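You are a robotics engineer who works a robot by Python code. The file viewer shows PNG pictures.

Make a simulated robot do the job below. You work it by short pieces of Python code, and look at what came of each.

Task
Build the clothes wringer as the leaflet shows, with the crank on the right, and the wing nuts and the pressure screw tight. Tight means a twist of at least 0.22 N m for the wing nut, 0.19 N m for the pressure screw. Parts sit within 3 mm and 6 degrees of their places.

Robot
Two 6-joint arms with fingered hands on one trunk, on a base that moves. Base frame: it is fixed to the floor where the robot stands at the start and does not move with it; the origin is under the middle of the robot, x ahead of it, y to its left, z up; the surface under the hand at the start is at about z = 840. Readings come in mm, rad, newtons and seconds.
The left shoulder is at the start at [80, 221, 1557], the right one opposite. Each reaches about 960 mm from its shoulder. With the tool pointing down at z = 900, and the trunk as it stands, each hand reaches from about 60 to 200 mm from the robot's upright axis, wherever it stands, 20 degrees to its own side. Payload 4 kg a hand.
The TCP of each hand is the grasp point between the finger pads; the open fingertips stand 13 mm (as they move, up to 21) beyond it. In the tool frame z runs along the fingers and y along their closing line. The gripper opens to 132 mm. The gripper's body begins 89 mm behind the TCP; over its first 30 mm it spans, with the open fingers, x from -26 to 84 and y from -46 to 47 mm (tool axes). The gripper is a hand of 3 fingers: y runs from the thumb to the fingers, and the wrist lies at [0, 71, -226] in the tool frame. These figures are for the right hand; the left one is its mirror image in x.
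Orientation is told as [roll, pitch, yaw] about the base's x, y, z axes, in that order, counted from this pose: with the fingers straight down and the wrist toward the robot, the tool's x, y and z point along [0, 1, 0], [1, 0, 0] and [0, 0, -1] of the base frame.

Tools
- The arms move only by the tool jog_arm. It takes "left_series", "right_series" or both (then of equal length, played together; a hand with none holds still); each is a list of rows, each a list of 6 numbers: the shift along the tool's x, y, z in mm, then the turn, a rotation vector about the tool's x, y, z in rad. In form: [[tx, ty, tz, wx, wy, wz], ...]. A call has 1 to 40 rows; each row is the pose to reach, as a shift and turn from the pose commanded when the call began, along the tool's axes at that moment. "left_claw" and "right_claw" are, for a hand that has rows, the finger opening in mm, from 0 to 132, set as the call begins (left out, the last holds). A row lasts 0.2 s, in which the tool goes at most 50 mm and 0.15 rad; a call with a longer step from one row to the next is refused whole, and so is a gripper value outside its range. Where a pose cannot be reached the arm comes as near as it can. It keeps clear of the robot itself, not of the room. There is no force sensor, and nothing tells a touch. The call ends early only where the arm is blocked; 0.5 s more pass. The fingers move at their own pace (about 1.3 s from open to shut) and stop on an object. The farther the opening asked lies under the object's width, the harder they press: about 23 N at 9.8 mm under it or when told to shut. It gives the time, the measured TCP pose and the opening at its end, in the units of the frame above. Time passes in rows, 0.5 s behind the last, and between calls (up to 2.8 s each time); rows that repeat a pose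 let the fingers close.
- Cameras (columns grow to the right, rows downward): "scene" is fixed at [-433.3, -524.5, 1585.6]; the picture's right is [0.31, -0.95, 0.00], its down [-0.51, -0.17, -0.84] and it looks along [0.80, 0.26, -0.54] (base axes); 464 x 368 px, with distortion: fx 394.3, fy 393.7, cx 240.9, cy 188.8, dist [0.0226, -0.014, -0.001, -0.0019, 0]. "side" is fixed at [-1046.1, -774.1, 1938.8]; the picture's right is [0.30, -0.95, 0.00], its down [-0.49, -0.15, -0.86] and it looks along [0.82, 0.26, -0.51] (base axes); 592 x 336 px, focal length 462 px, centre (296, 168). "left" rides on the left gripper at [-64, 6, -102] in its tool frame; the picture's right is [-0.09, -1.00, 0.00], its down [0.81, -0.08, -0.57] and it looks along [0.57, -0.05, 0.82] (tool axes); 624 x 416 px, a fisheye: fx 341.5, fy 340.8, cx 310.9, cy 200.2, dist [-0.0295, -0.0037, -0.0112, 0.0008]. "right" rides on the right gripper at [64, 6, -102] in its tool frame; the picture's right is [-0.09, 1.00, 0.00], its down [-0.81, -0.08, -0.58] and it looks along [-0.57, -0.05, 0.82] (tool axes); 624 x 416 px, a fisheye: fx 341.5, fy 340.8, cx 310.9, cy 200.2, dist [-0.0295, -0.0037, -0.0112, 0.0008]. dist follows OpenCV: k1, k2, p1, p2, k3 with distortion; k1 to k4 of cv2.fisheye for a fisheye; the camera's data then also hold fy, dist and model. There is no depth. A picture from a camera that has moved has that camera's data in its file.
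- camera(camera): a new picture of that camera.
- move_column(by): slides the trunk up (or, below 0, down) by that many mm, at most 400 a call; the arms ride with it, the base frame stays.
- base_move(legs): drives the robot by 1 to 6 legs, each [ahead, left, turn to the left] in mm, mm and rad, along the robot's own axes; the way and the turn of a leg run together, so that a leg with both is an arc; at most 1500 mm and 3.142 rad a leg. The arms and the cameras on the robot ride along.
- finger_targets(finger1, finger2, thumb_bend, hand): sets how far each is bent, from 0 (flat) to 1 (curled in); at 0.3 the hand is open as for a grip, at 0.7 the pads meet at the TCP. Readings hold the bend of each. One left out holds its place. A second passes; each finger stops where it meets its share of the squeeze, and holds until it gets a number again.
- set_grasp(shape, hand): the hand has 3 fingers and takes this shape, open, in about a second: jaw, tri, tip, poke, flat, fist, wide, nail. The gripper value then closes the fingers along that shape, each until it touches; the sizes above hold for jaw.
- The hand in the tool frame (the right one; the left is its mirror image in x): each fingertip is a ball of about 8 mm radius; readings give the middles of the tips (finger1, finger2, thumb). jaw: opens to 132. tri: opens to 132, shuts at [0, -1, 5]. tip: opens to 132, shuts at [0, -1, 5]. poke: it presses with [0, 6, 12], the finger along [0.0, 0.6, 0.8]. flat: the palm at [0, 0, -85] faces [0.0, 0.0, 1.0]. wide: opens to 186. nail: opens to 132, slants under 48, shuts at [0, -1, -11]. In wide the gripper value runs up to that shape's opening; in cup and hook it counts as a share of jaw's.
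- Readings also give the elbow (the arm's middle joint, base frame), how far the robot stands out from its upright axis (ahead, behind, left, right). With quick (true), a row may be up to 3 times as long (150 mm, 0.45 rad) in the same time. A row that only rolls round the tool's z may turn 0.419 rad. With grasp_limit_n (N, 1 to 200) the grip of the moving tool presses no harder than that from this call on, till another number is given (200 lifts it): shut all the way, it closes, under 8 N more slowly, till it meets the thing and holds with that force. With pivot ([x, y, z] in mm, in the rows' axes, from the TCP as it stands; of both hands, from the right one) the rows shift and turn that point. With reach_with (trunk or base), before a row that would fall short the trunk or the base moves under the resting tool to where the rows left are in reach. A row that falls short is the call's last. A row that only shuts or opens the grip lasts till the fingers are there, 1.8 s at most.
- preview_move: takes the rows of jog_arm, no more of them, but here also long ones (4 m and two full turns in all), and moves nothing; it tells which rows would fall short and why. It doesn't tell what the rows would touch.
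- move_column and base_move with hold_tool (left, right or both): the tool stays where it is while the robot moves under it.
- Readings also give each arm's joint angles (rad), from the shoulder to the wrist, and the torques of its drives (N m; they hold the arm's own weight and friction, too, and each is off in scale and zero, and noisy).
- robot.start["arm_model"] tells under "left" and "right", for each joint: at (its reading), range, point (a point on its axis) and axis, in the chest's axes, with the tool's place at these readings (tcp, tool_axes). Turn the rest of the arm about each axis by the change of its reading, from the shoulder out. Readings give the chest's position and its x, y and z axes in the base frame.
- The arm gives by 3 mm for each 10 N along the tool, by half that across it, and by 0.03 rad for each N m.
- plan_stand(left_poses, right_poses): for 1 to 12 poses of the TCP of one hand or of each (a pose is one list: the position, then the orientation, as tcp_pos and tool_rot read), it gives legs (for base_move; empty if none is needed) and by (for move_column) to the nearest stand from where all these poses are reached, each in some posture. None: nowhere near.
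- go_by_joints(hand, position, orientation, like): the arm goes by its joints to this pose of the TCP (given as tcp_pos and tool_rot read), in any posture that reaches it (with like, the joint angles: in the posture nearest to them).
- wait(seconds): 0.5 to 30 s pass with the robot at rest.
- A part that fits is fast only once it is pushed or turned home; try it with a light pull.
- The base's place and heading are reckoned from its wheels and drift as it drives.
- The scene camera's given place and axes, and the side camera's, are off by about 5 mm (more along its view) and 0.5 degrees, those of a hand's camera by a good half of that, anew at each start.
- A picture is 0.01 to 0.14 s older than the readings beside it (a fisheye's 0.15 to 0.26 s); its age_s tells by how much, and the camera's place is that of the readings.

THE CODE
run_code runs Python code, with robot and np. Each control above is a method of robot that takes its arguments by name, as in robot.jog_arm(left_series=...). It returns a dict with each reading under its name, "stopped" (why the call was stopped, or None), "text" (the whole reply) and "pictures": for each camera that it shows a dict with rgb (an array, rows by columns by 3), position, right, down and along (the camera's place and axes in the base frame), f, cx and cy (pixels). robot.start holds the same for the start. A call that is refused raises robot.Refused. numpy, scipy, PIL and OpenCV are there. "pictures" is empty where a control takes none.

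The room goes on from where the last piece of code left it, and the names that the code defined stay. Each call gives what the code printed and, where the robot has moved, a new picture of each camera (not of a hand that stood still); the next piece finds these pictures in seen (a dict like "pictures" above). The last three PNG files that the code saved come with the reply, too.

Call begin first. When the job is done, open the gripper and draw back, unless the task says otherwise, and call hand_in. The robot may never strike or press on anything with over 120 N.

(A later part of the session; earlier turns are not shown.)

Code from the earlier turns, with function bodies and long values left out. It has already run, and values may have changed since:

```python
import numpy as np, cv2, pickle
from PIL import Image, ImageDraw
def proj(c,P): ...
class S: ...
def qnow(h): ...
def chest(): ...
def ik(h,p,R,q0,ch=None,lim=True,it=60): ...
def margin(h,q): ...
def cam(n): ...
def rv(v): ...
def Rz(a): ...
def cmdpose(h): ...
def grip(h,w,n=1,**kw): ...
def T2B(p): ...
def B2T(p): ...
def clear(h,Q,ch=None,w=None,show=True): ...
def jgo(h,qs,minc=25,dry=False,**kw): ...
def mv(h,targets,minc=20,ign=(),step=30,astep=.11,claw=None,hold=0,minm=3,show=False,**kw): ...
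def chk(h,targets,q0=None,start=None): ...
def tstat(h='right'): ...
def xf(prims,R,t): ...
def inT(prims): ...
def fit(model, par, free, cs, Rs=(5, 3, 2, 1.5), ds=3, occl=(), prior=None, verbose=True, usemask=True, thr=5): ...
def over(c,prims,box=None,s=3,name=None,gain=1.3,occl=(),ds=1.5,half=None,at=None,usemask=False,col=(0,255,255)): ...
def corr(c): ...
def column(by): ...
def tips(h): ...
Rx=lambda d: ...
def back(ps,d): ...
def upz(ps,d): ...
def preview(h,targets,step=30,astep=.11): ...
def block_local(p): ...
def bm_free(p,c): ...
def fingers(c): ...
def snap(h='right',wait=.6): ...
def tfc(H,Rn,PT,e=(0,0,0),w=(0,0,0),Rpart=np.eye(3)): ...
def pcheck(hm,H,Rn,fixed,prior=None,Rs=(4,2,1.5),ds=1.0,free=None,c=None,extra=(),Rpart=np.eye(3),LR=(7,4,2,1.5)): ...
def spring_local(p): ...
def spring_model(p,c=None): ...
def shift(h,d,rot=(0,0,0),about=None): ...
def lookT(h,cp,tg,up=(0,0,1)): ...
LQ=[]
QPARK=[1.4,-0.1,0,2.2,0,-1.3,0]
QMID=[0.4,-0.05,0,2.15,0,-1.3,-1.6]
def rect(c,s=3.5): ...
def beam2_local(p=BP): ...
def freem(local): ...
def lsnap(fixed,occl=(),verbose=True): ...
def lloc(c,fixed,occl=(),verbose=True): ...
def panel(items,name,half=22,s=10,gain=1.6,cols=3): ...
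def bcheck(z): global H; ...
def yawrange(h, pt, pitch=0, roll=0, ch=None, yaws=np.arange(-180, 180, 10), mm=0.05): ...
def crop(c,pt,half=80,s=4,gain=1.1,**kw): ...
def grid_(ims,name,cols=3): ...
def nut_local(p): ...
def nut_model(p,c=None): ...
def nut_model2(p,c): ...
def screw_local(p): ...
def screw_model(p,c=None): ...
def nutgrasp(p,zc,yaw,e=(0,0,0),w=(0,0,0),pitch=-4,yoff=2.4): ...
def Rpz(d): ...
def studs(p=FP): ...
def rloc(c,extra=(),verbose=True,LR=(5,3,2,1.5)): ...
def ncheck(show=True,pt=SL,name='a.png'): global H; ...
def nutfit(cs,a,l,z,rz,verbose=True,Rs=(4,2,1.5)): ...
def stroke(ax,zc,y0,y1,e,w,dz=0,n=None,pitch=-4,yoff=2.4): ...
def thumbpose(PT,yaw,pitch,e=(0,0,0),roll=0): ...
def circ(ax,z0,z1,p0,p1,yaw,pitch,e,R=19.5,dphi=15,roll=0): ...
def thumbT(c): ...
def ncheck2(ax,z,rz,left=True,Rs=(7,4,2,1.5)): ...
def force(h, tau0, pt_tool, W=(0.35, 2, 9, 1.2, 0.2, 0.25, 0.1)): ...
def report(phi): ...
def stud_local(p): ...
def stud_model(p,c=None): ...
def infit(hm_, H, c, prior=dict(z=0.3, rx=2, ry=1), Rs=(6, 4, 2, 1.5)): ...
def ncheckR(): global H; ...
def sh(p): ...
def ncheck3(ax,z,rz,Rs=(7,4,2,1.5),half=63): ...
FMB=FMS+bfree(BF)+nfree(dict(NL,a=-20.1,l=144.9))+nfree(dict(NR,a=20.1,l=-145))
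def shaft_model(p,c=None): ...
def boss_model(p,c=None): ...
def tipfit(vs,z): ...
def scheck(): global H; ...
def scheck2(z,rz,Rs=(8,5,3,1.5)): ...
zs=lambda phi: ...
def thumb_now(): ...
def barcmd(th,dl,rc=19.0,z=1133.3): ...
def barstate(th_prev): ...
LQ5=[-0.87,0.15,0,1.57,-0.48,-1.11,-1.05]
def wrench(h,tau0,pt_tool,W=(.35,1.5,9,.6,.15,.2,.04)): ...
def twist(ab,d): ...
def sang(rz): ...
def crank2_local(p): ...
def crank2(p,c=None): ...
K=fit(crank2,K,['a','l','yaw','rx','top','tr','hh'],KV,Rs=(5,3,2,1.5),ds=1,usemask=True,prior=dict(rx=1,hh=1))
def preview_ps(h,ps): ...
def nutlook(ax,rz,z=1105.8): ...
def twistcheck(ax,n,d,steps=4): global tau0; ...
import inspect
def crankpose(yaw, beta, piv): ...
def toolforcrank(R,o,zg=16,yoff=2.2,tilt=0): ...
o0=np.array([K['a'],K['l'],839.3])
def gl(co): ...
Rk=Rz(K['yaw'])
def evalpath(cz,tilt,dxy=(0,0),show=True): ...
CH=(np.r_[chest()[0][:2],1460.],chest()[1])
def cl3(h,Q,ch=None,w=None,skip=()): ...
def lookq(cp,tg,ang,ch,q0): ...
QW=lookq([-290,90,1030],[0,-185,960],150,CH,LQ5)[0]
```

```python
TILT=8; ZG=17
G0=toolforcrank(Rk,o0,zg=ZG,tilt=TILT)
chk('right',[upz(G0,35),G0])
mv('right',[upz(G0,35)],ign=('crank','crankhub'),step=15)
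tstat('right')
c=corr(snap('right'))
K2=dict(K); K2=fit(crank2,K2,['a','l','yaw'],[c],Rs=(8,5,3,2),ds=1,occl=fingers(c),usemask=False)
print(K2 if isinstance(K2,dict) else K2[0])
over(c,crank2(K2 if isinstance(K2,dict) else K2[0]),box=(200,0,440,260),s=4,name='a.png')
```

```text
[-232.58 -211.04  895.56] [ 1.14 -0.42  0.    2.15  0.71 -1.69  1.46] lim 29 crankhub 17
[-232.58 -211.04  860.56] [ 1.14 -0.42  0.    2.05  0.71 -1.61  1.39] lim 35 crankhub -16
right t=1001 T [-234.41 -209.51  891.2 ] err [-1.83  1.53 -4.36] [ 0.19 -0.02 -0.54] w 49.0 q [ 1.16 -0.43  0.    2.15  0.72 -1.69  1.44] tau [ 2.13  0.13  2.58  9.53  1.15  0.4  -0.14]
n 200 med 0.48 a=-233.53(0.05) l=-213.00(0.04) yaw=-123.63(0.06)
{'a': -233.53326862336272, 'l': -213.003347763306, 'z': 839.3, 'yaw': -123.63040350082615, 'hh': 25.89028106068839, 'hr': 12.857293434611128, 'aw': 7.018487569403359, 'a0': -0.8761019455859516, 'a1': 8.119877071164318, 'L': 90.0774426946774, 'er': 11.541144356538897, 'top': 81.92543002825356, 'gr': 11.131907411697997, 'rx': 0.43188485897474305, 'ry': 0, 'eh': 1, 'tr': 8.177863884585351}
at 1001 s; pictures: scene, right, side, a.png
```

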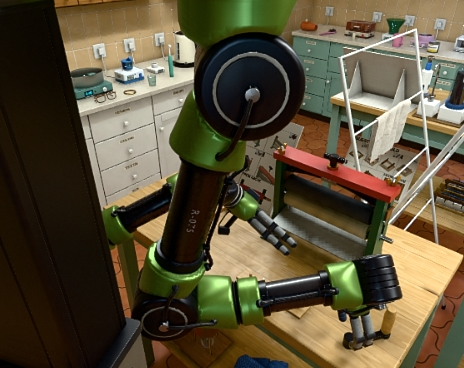

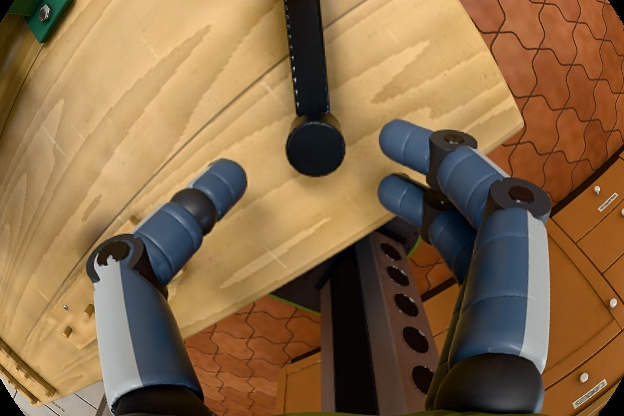

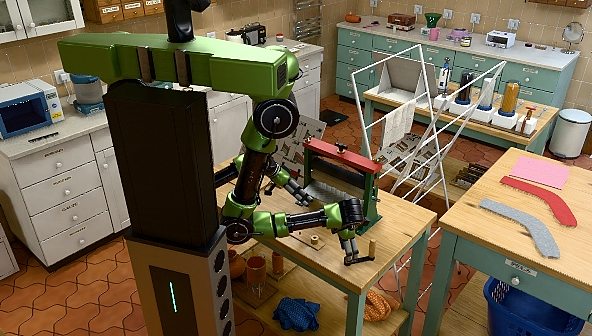

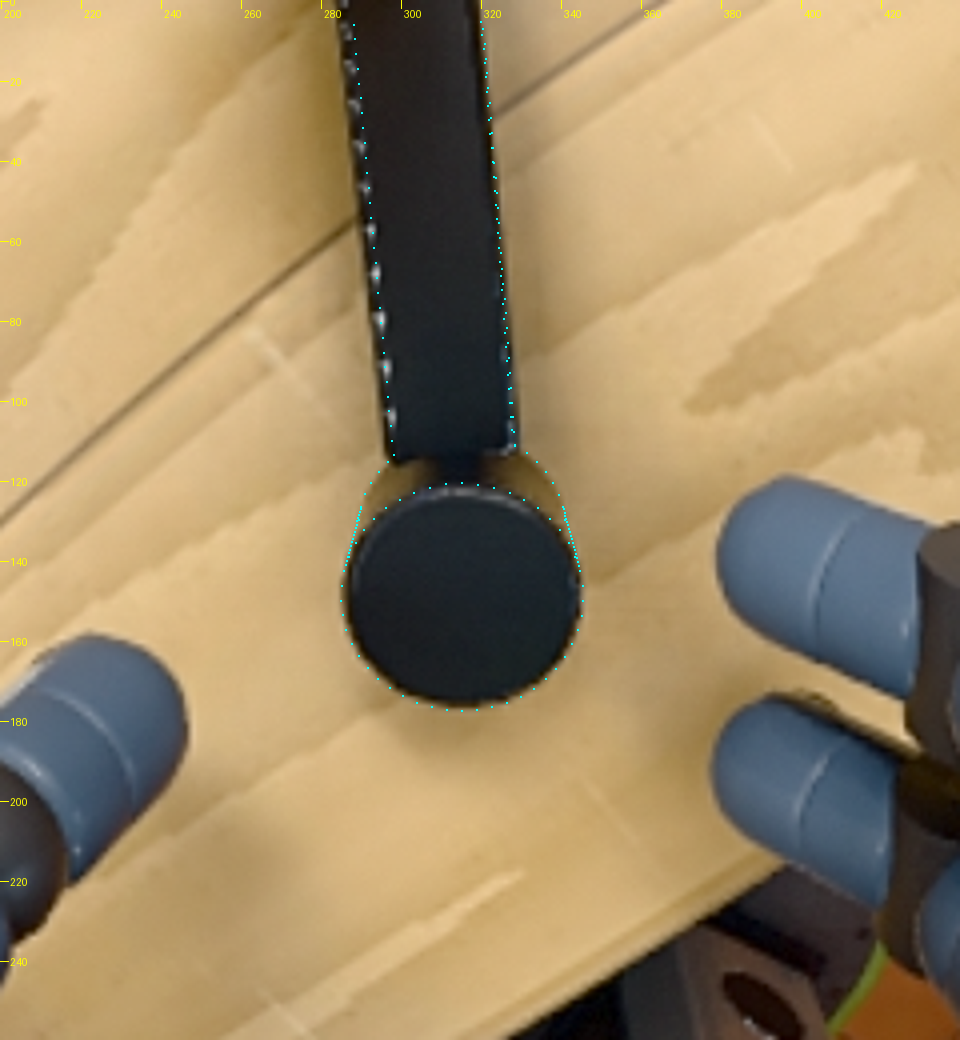

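```python
def comp(ps,e,w=(0,0,0)): return (ps[0]-Rz(S.TH)@np.array(e,float),rv(-Rz(S.TH)@np.radians(w))@ps[1])
Rk=Rz(-123.3); o0=np.array([-233.45,-213.05,839.3]); piv=o0+Rk@np.array([0,101.5,0])
EE=np.array([-1.7,1.4,-4.0]); WW=np.array([.1,0,-.45])
G0=toolforcrank(Rk,o0,zg=ZG,tilt=TILT)
mv('right',[comp(upz(G0,12),EE,WW),comp(G0,EE,WW)],ign=('crank','crankhub','table'),step=8)
tstat('right'); print(B2T(G0[0])); print(tips('right'))
grip('right',0,grasp_limit_n=8)
tstat('right'); print(tips('right'))
grip('right',0,grasp_limit_n=200)
tstat('right'); print(tips('right')); print(S.r['right_fingertips'])
```

```text
right t=1003 T [-231.92 -210.72  861.4 ] err [-0.88  1.56 -3.16] [ 0.29 -0.02 -0.32] w 49.0 q [ 1.16 -0.42  0.    2.05  0.71 -1.62  1.39] tau [ 1.9   1.    2.38  9.31  1.09  0.39 -0.18]
[-232.74 -210.88  860.56]
[[-239.64 -244.97  858.67]
 [-259.   -232.3   855.15]
 [-212.18 -182.99  856.84]]
width 17.9 bend [0.64, 0.63, 0.66]
right t=1005 T [-231.88 -210.81  861.2 ] err [-0.84  1.47 -3.36] [ 0.29 -0.02 -0.32] w 17.9 q [ 1.16 -0.42  0.    2.05  0.71 -1.62  1.39] tau [ 1.92  1.73  2.26  9.65  1.19  0.24 -0.1 ]
[[-231.91 -232.89  857.97]
 [-251.22 -220.49  853.78]
 [-222.25 -197.98  857.35]]
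width 18.5 bend [0.64, 0.63, 0.66]
right t=1005 T [-231.94 -210.95  861.2 ] err [-0.89  1.34 -3.36] [ 0.29 -0.02 -0.32] w 18.5 q [ 1.16 -0.42  0.    2.05  0.71 -1.62  1.39] tau [ 1.74  1.39  2.05  9.8   1.28  0.23 -0.12]
[[-231.97 -233.02  857.97]
 [-251.27 -220.62  853.78]
 [-224.43 -199.47  858.31]]
[[11.5, 18.5, 4.8], [-11.8, 18.7, 5.8], [-0.4, -13.7, 2.9]]
at 1005 s; pictures: scene, right, side
```

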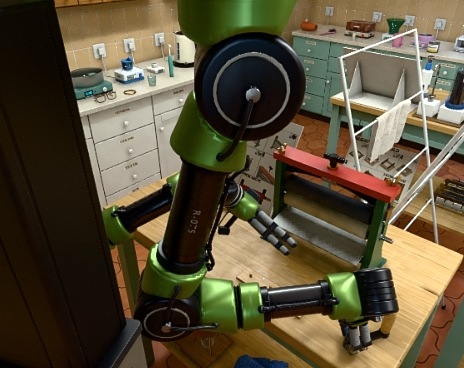

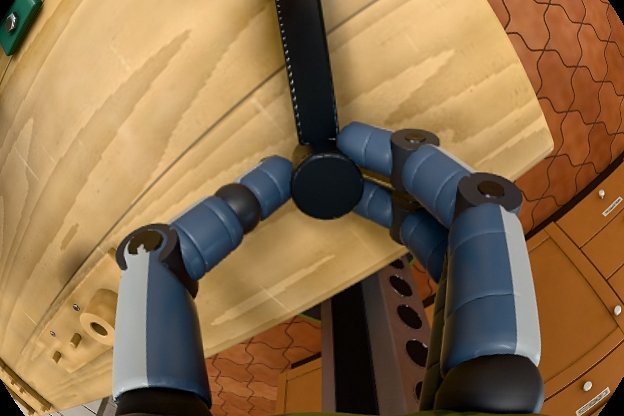

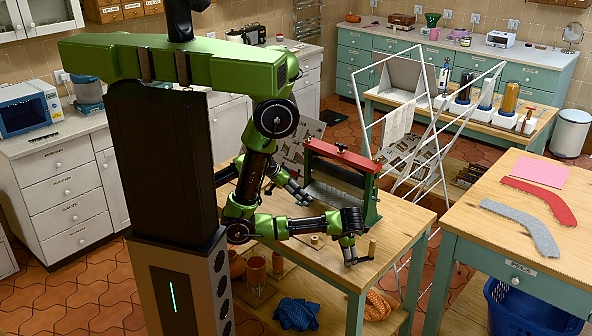

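```python
c=corr(snap('right',1.0)); print(S.r['right_fingertips'],S.r['right_width'],S.r['right_bend']); tstat('right')
K3=dict(K2); K3=fit(crank2,K3,['a','l','yaw'],[c],Rs=(6,4,2),ds=1,occl=fingers(c),usemask=False)
pr=crank2(K3)
im=over(c,pr,box=(200,60,440,280),s=4,name='a.png',gain=1.8)
print(np.round(proj(c,T2B(tips('right'))),1))
```

```text
[[11.9, 16.9, 5.3], [-11.8, 18.7, 5.8], [-0.4, -13.7, 2.9]] 18.4 [0.64, 0.63, 0.66]
right t=1006 T [-231.84 -210.91  861.2 ] err [-0.8   1.38 -3.36] [ 0.29 -0.02 -0.32] w 18.4 q [ 1.16 -0.42  0.    2.05  0.71 -1.62  1.39] tau [ 1.82  0.92  2.32  9.83  1.27  0.25 -0.18]
n 126 med 0.36 a=-234.36(0.05) l=-215.51(0.05) yaw=-119.97(0.07)
[[356.2 144.6]
 [361.7 198.4]
 [274.3 183.9]]
at 1006 s; pictures: scene, side, a.png
```

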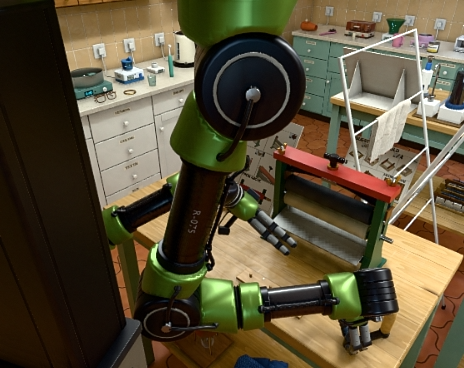

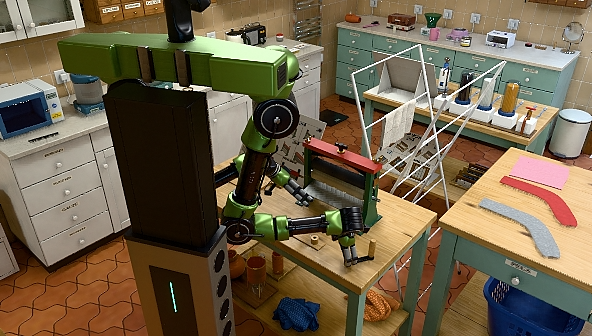

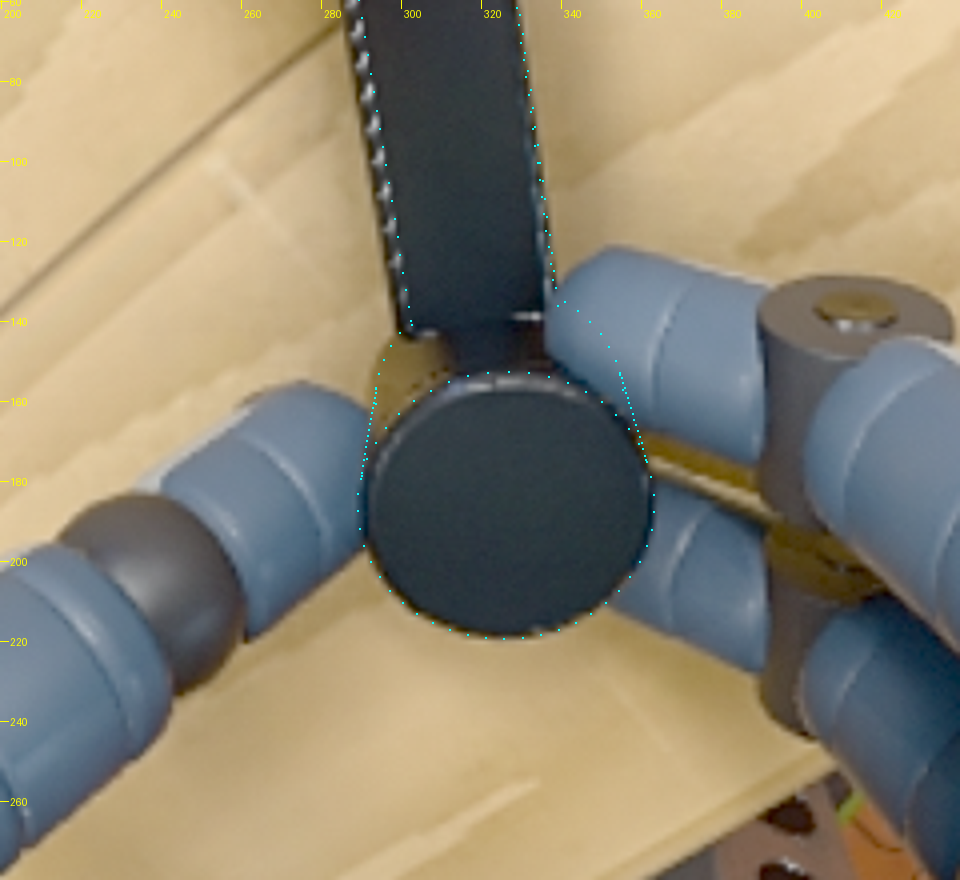

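```python
YK=-120.5; oK=np.array([-234.3,-215.3,839.3]); piv=oK+Rz(YK)@np.array([0,101.5,0]); print(piv)
pc0,Rc0=cmdpose('right')
def pivcmd(yaw,beta,d=(0,0,0)):
    Q=Rz(S.TH)@Rz(yaw)@rv(np.radians([-beta,0,0]))@Rz(-YK)@Rz(-S.TH); P=T2B(piv)
    return (P+Q@(pc0-P)+Rz(S.TH)@np.array(d,float),Q@Rc0)
path=[pivcmd(YK,7),pivcmd(YK,15)]+[pivcmd(y,b) for y,b in ((-135,19),(-150,23),(-165,27),(-180,31))]
chk('right',path+[pivcmd(-180,b) for b in (45,60,70,80)])
for ps in path[-1:]+[pivcmd(-180,b) for b in (45,60,70,80)]:
    q=ik('right',*ps,qnow('right'))[0]; print(cl3('right',[q],None,20,skip=('crank','crankhub')))
```

```text
[-146.84 -266.82  839.3 ]
[-227.75 -214.22  876.58] [ 1.11 -0.33  0.    2.04  0.7  -1.75  1.54] lim 26 crankhub -8
[-222.47 -217.33  889.64] [ 1.09 -0.23  0.    1.99  0.71 -1.88  1.69] lim 12 crankhub 2
[-205.03 -202.61  895.81] [ 1.04 -0.22  0.    1.99  0.72 -1.75  1.97] lim 16 crankhub 10
[-184.36 -193.34  901.71] [ 1.02 -0.21  0.    1.99  0.71 -1.62  2.24] lim 30 crankhub 15
[-162.88 -190.53  907.31] [ 1.01 -0.19  0.    1.98  0.68 -1.49  2.49] lim 42 crankhub 20
[-142.59 -193.91  912.57] [ 1.02 -0.19  0.    1.98  0.65 -1.37  2.72] lim 27 crankhub 25
[-142.59 -213.81  928.03] [ 1.18 -0.08  0.    1.84  0.86 -1.54  2.72] lim 27 crank 18
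[-142.59 -238.58  938.73] [ 1.3   0.05  0.    1.61  1.05 -1.67  2.75] lim 25 crank -2
[-142.59 -256.27  942.12] [ 1.35  0.14  0.    1.41  1.16 -1.74  2.75] lim 24 crank -4
[-142.59 -274.29  942.39] [ 1.4   0.25  0.    1.16  1.26 -1.78  2.74] lim 22 crank -3
[('lim', 27), ('rollers', 52), ('table', 55), ('postR', 63)]
[('lim', 27), ('rollers', 67), ('table', 69), ('tray', 85)]
[('lim', 25), ('table', 78), ('rollers', 90), ('tray', 106)]
[('lim', 24), ('table', 81), ('rollers', 107), ('other', 115)]
[('lim', 22), ('table', 76), ('rollers', 122), ('other', 135)]
at 1006 s; pictures: none, as the robot has not moved
```

```python
S.obs.pop('crank'); S.obs.pop('crankhub'); S.obs.pop('screw',None)
mv('right',path[:2],ign=('table',),step=6,astep=.05)
tstat('right'); print(S.r['right_fingertips'],S.r['stopped'])
c=corr(snap('right')); cs_=cam('scene')
def crankT(R,o): return inT(xf(crank2_local(K),R,np.array(o,float)))
pr=crankT(*crankpose(YK,15,piv))
a_=over(c,pr,box=(200,0,440,260),s=3,gain=1.5); b_=over(cs_,pr,box=(320,270,430,368),s=7,gain=1.2)
grid_([a_,b_],'a.png',2)
```

```text
right t=1008 T [-224.15 -215.86  885.9 ] err [-1.68  1.48 -3.74] [-0.1   0.06 -0.54] w 17.6 q [ 1.11 -0.24  0.    1.99  0.7  -1.88  1.67] tau [ 2.5   5.06  2.27  9.52  1.16 -0.1  -0.08]
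[[11.9, 16.9, 5.3], [-11.8, 18.7, 5.8], [-0.4, -13.7, 2.9]] None
at 1009 s; pictures: scene, right, side, a.png
```

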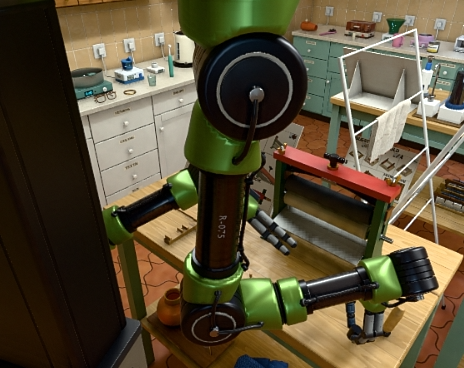

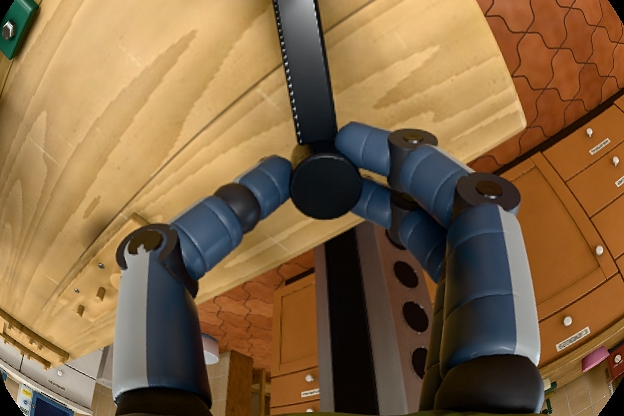

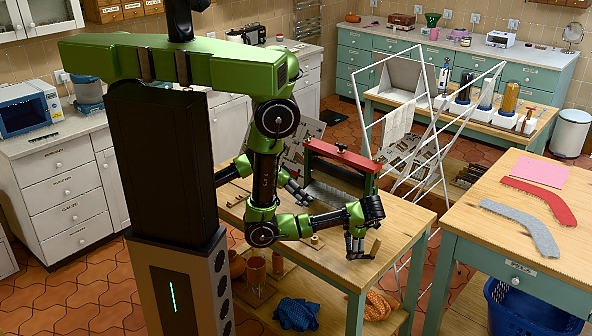

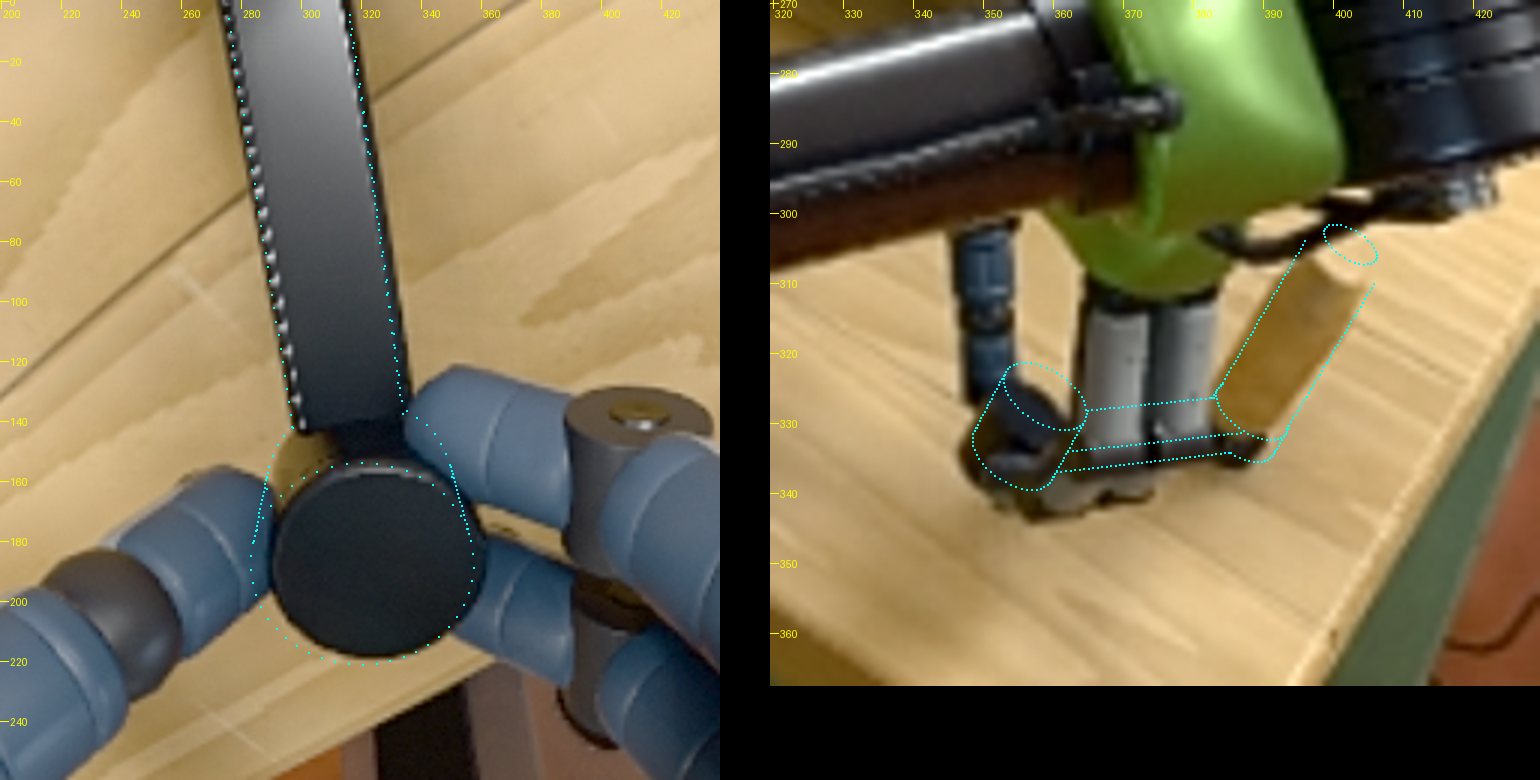

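```python
mv('right',path[2:]+[pivcmd(-180,b) for b in (38,45,52,60)],ign=('table',),step=8,astep=.06)
tstat('right'); print(S.r['right_fingertips'],S.r['stopped'])
c=corr(snap('right')); cs_=cam('scene'); cl=corr(snap('left',.5))
pr=crankT(*crankpose(-180,60,piv))
a_=over(c,pr,box=(200,0,440,260),s=3,gain=1.5); b_=over(cs_,pr,box=(340,250,450,360),s=7,gain=1.2)
grid_([a_,b_],'a.png',2)
```

```text
right t=1016 T [-143.73 -238.06  935.6 ] err [-1.13  0.52 -3.13] [ 0.21 -0.02 -0.53] w 16.9 q [ 1.31  0.04  0.    1.61  1.06 -1.68  2.74] tau [ 2.87 10.46  2.39  8.84  0.53  0.49 -0.37]
[[11.1, 16.4, 4.1], [-11.8, 17.8, 4.7], [-0.4, -15.1, 3.5]] None
at 1017 s; pictures: scene, right, side, a.png
```

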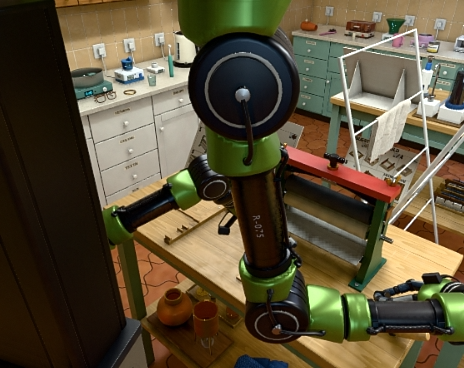

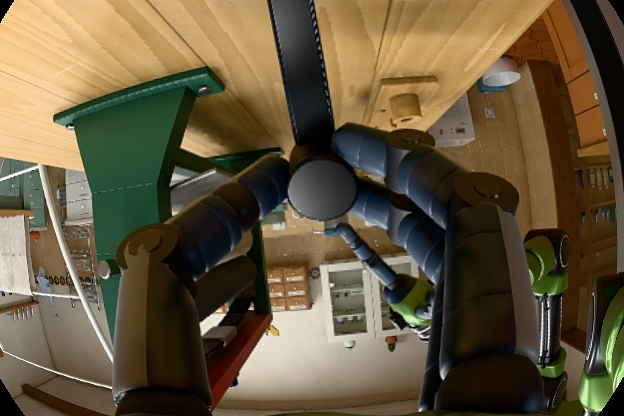

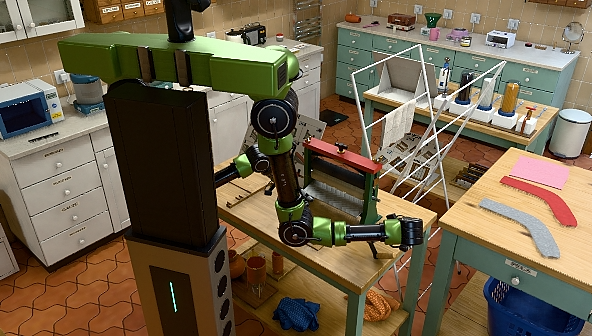

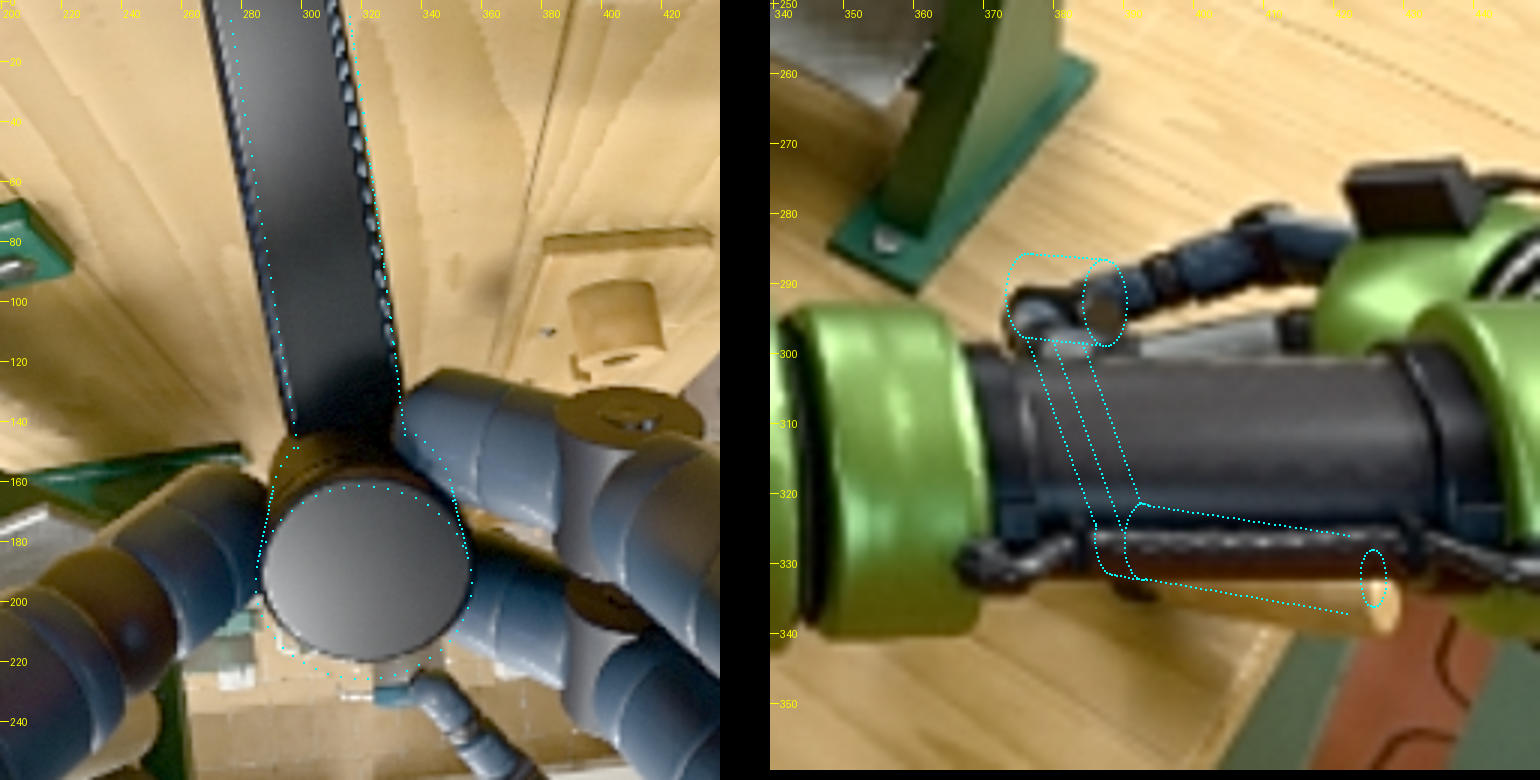

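```python
p2=[pivcmd(-180,66),pivcmd(-180,72),pivcmd(-180,78),pivcmd(-180,84,(0,8,10)),pivcmd(-180,90,(0,25,30))]
chk('right',p2)
mv('right',p2,ign=('table',),step=8,astep=.06)
tstat('right'); print(S.r['right_fingertips'],S.r['stopped'])
c=corr(snap('right')); cs_=cam('scene'); sd_=cam('side')
Rq,oq=crankpose(-180,90,piv); oq=oq+[0,25,30]; print(oq)
pr=crankT(Rq,oq)
a_=over(c,pr,box=(200,0,440,260),s=3,gain=1.5); b_=over(sd_,pr,box=(360,200,440,280),s=9,gain=1.2)
grid_([a_,b_],'a.png',2)
```

```text
[-142.59 -249.12  941.13] [ 1.33  0.11  0.    1.49  1.12 -1.71  2.75] lim 24 table 80
[-142.59 -259.87  942.42] [ 1.36  0.16  0.    1.37  1.18 -1.75  2.75] lim 24 table 82
[-142.59 -270.68  942.59] [ 1.39  0.23  0.    1.22  1.24 -1.78  2.74] lim 23 table 77
[-142.59 -273.46  951.62] [ 1.4   0.26  0.    1.13  1.3  -1.8   2.77] lim 20 table 74
[-142.59 -267.07  969.52] [ 1.4   0.26  0.    1.11  1.37 -1.83  2.84] lim 16 table 71
right t=1020 T [-143.84 -267.52  964.1 ] err [-1.25 -0.45 -5.42] [ 0.1  -0.06 -0.57] w 16.8 q [ 1.42  0.26  0.    1.11  1.37 -1.83  2.83] tau [ 1.49 13.94  2.23  9.35  2.05 -0.19  0.44]
[[12.7, 15.5, 3.6], [-12.1, 17.0, 4.3], [0.2, -15.6, 4.2]] None
[-146.84 -241.82  970.8 ]
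at 1020 s; pictures: scene, right, side, a.png
```

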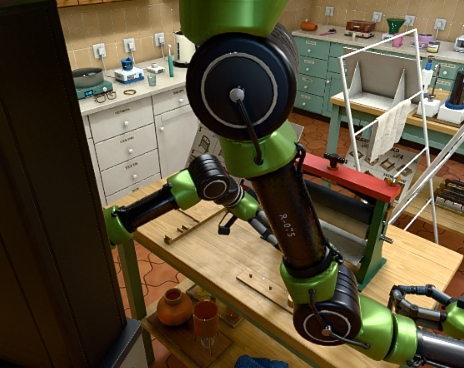

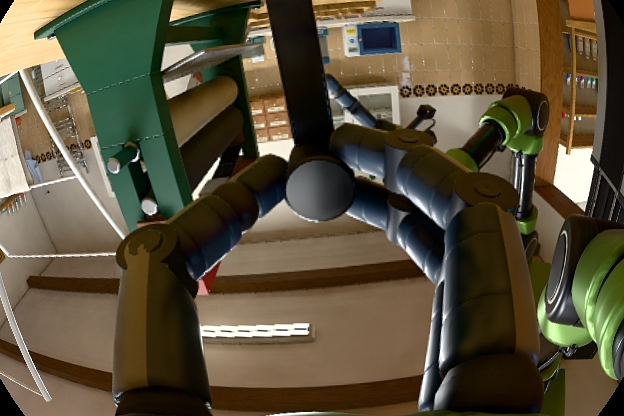

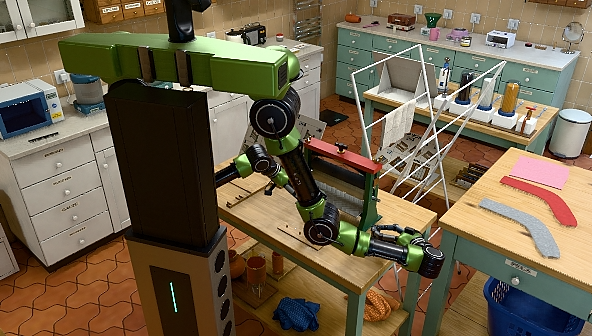

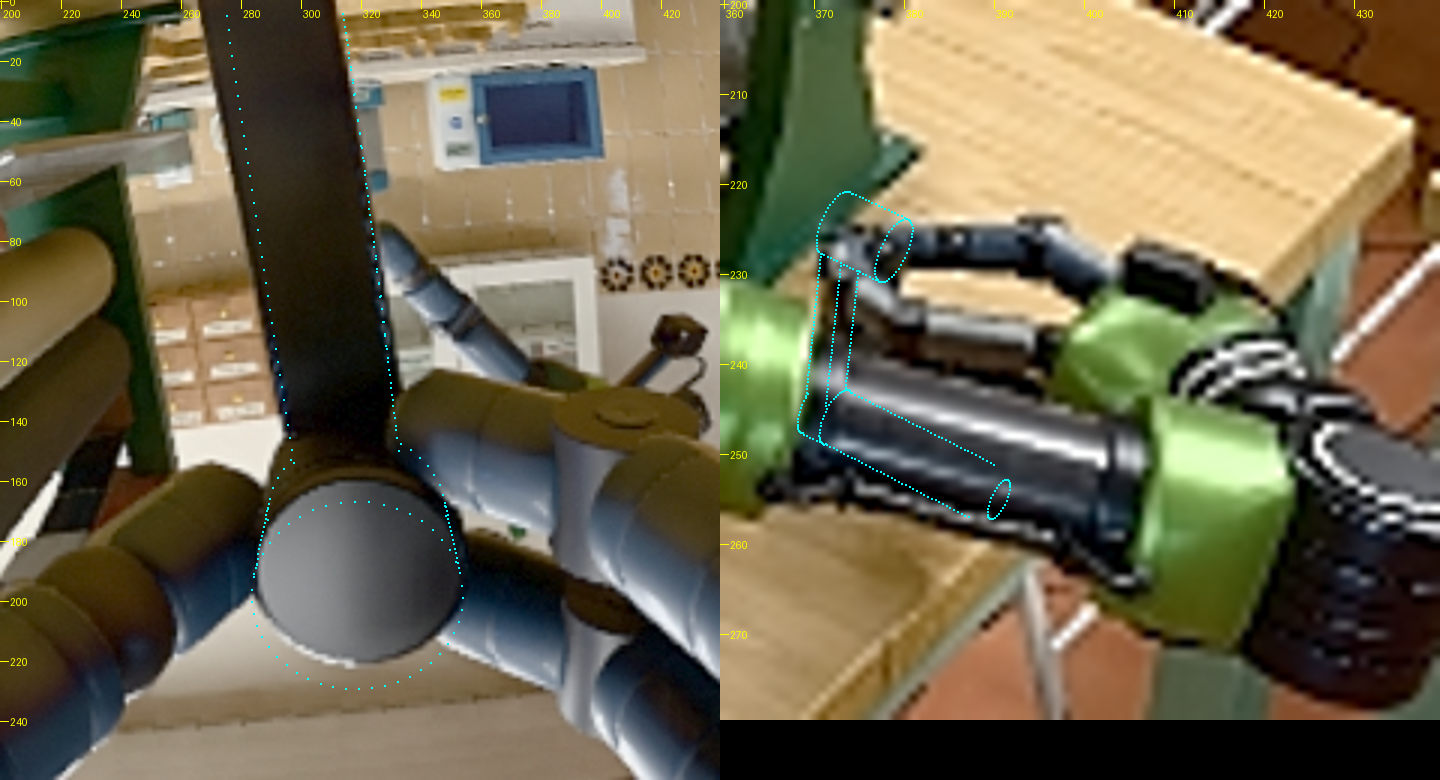

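```python
cl=corr(snap('left',.5))
a_=crop(c,[0,-180,985],45,9,gain=1.6); b_=crop(cl,[-146,-242,950],60,7,gain=1.8)
grid_([a_,b_],'a.png',2)
Image.fromarray(np.ascontiguousarray(cl['rgb'][::-1,::-1])).resize((1248,832),Image.LANCZOS).save('b.png')
```

```text
at 1021 s; pictures: scene, side, a.png, b.png
```

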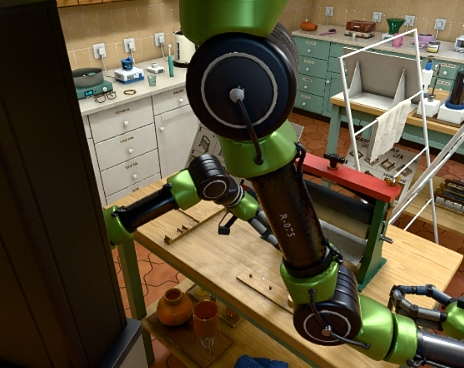

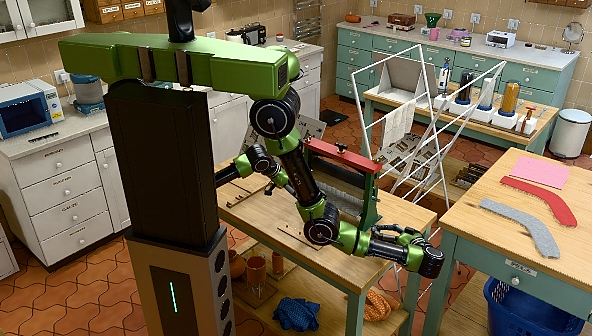

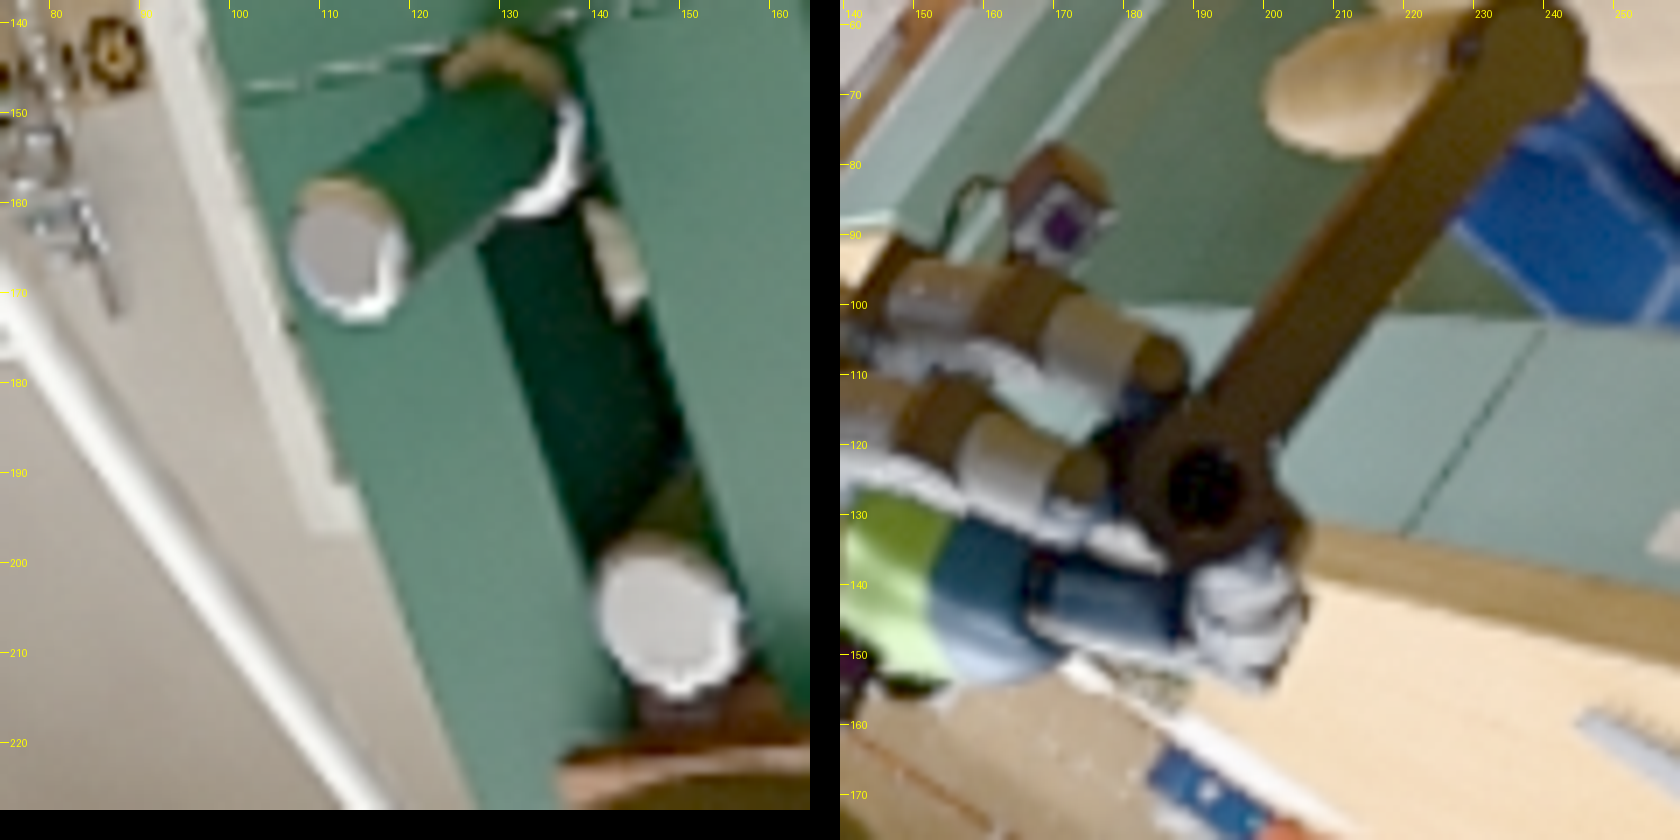

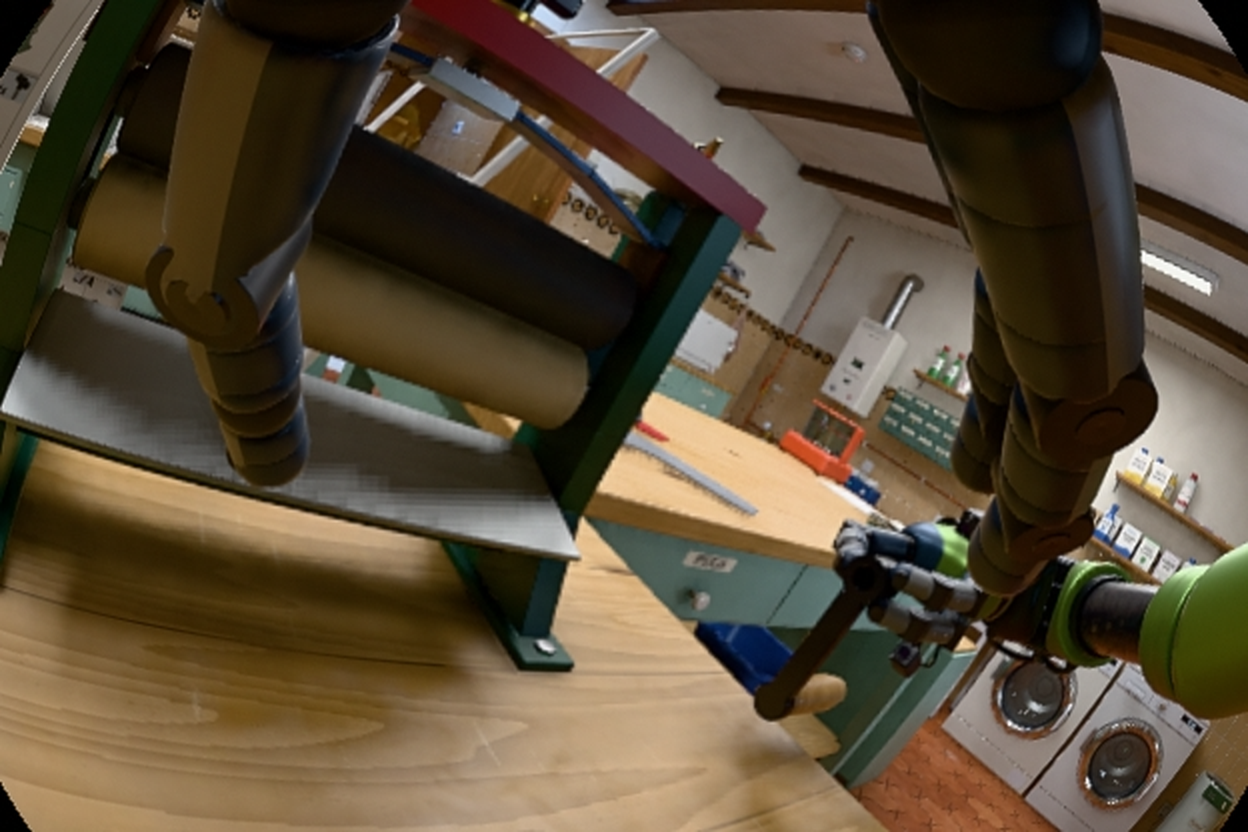

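```python
p3=[shift('right',[60,10,3]),shift('right',[146.5,27,3])]
chk('right',p3)
mv('right',p3,ign=('postR','rollers','tray','beam'),step=14)
tstat('right'); print(S.r['right_fingertips'],S.r['stopped'])
for cp in ([-230,-150,990],[-200,-170,1000],[-190,-150,1060]):
    for ang in (90,120,150,180,210):
        q,e_,ps=lookq(cp,[0,-195,950],ang,None,qnow('left'))
        if e_<1: print(cp,ang,np.round(B2T(ps[0])),np.round(q,2),cl3('left',[q],None,132))
```

```text
[ -82.59 -257.07  972.52] [ 1.29  0.35  0.    1.    1.39 -1.72  2.83] lim 15 table 68
[   3.91 -240.07  972.52] [ 1.14  0.55  0.    0.67  1.43 -1.56  2.73] lim 18 rollers 38
right t=1024 T [   3.01 -239.53  967.4 ] err [-0.89  0.55 -5.12] [ 0.1  -0.06 -0.57] w 16.8 q [ 1.15  0.55  0.    0.67  1.43 -1.56  2.72] tau [ 1.37 20.21  2.24  8.89  2.05 -0.35  0.37]
[[12.7, 15.5, 3.6], [-12.1, 17.0, 4.3], [0.2, -15.6, 4.2]] None
[-230, -150, 990] 90 [-115. -179.  970.] [-1.12  0.33  0.    1.22  0.1  -0.82 -0.14] [('table', 41), ('tray', 53), ('postR', 59), ('rollers', 62)]
[-230, -150, 990] 120 [-115. -178.  967.] [-1.2   0.42  0.    1.22 -0.31 -1.18 -0.21] [('tray', 31), ('other', 42), ('table', 56), ('lim', 67)]
[-230, -150, 990] 150 [-115. -176.  965.] [-1.29  0.57  0.    1.04 -0.68 -1.41 -0.36] [('other', -20), ('tray', 22), ('lim', 57), ('postR', 63)]
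[-230, -150, 990] 180 [-115. -173.  964.] [-1.38  0.78  0.    0.6  -1.05 -1.51 -0.44] [('other', -75), ('tray', 37), ('lim', 48), ('rollers', 59)]
[-200, -170, 1000] 90 [ -85. -191.  971.] [-1.12  0.44  0.    1.09  0.07 -0.86 -0.04] [('rollers', 27), ('postR', 37), ('table', 45), ('tray', 46)]
[-200, -170, 1000] 120 [ -85. -190.  968.] [-1.18  0.56  0.    1.04 -0.28 -1.21 -0.16] [('tray', 14), ('other', 24), ('postR', 47), ('rollers', 51)]
[-200, -170, 1000] 150 [ -86. -187.  966.] [-1.27  0.74  0.    0.77 -0.64 -1.4  -0.3 ] [('other', -28), ('tray', 1), ('postR', 39), ('rollers', 47)]
[-190, -150, 1060] 90 [ -89. -180. 1001.] [-1.04  0.51  0.    1.18  0.27 -1.28 -0.17] [('rollers', 14), ('postR', 22), ('beam', 25), ('tray', 50)]
[-190, -150, 1060] 120 [ -91. -179.  998.] [-1.1   0.66  0.    1.06 -0.07 -1.52 -0.39] [('tray', 29), ('rollers', 43), ('beam', 48), ('lim', 48)]
[-190, -150, 1060] 150 [ -91. -177.  996.] [-1.19  0.82  0.    0.8  -0.45 -1.59 -0.63] [('other', 24), ('tray', 32), ('lim', 41), ('postR', 50)]
at 1024 s; pictures: scene, right, side
```

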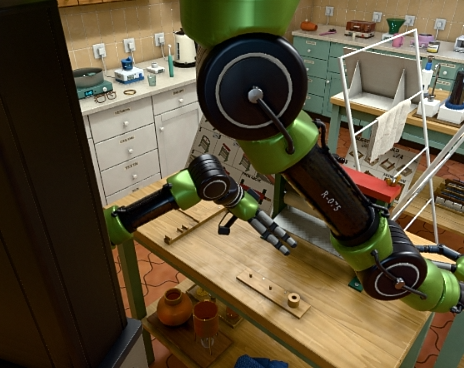

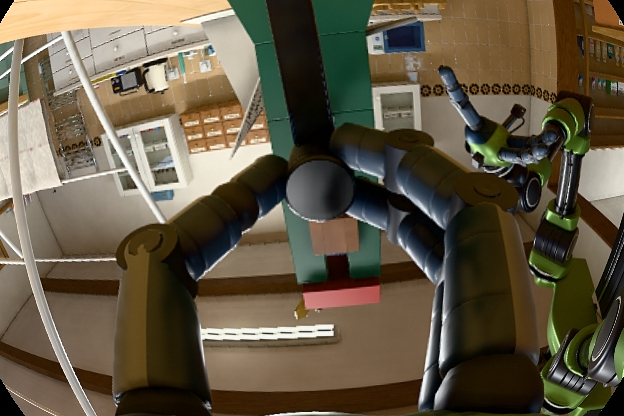

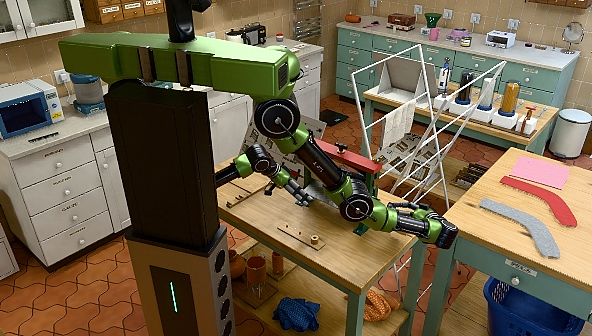

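```python
S.obs['holder']=([-248,-85,839],[-200,125,869])
QO1,e_,ps=lookq([-235,-140,995],[0,-195,955],98,None,qnow('left')); print(np.round(QO1,2),cl3('left',[QO1],None,132))
QOm,e_,ps=lookq([-275,-30,1020],[0,-195,955],115,None,qnow('left')); print(np.round(QOm,2),cl3('left',[QOm],None,132))
jgo('left',[QOm,QO1],dry=True)
```

```text
[-1.12  0.32  0.    1.29  0.02 -0.95 -0.2 ] [('tray', 48), ('table', 50), ('holder', 59), ('other', 68)]
[-1.    0.16  0.    1.66  0.06 -1.3  -0.77] [('holder', 58), ('lim', 71), ('table', 80), ('tray', 85)]
{'table': 50, 'parts': 224, 'postL': 139, 'postR': 69, 'tray': 48, 'rollers': 71, 'rack': 385, 'table2': 398, 'beam': 79, 'nutL': 160, 'nutR': 111, 'knob': 164, 'holder': 49, 'leaf': 260, 'other': 68, 'lim': 64}
at 1024 s; pictures: none, as the robot has not moved
```

```python
jgo('left',[QOm,QO1]); print(S.r['stopped']); tstat('left')
cl=corr(snap('left',.8)); c=corr(snap('right'))
a_=crop(cl,[0,-200,945],95,5,gain=1.6); a_.save('a.png')
over(cl,FMB,s=2,name='b.png',gain=1.3)
```

```text
{'table': 50, 'parts': 224, 'postL': 139, 'postR': 69, 'tray': 48, 'rollers': 71, 'rack': 385, 'table2': 398, 'beam': 79, 'nutL': 160, 'nutR': 111, 'knob': 164, 'holder': 49, 'leaf': 260, 'other': 68, 'lim': 64}
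None
left t=1027 T [-117.04 -175.31  970.4 ] err [ 3.8  -2.4  -4.04] [ 0.19 -0.13  0.08] w 132.1 q [-1.13  0.33  0.    1.28  0.   -0.94 -0.19] tau [-0.4  15.9   1.05  9.04  0.01  0.55 -0.02]
at 1028 s; pictures: scene, left, side, a.png, b.png
```

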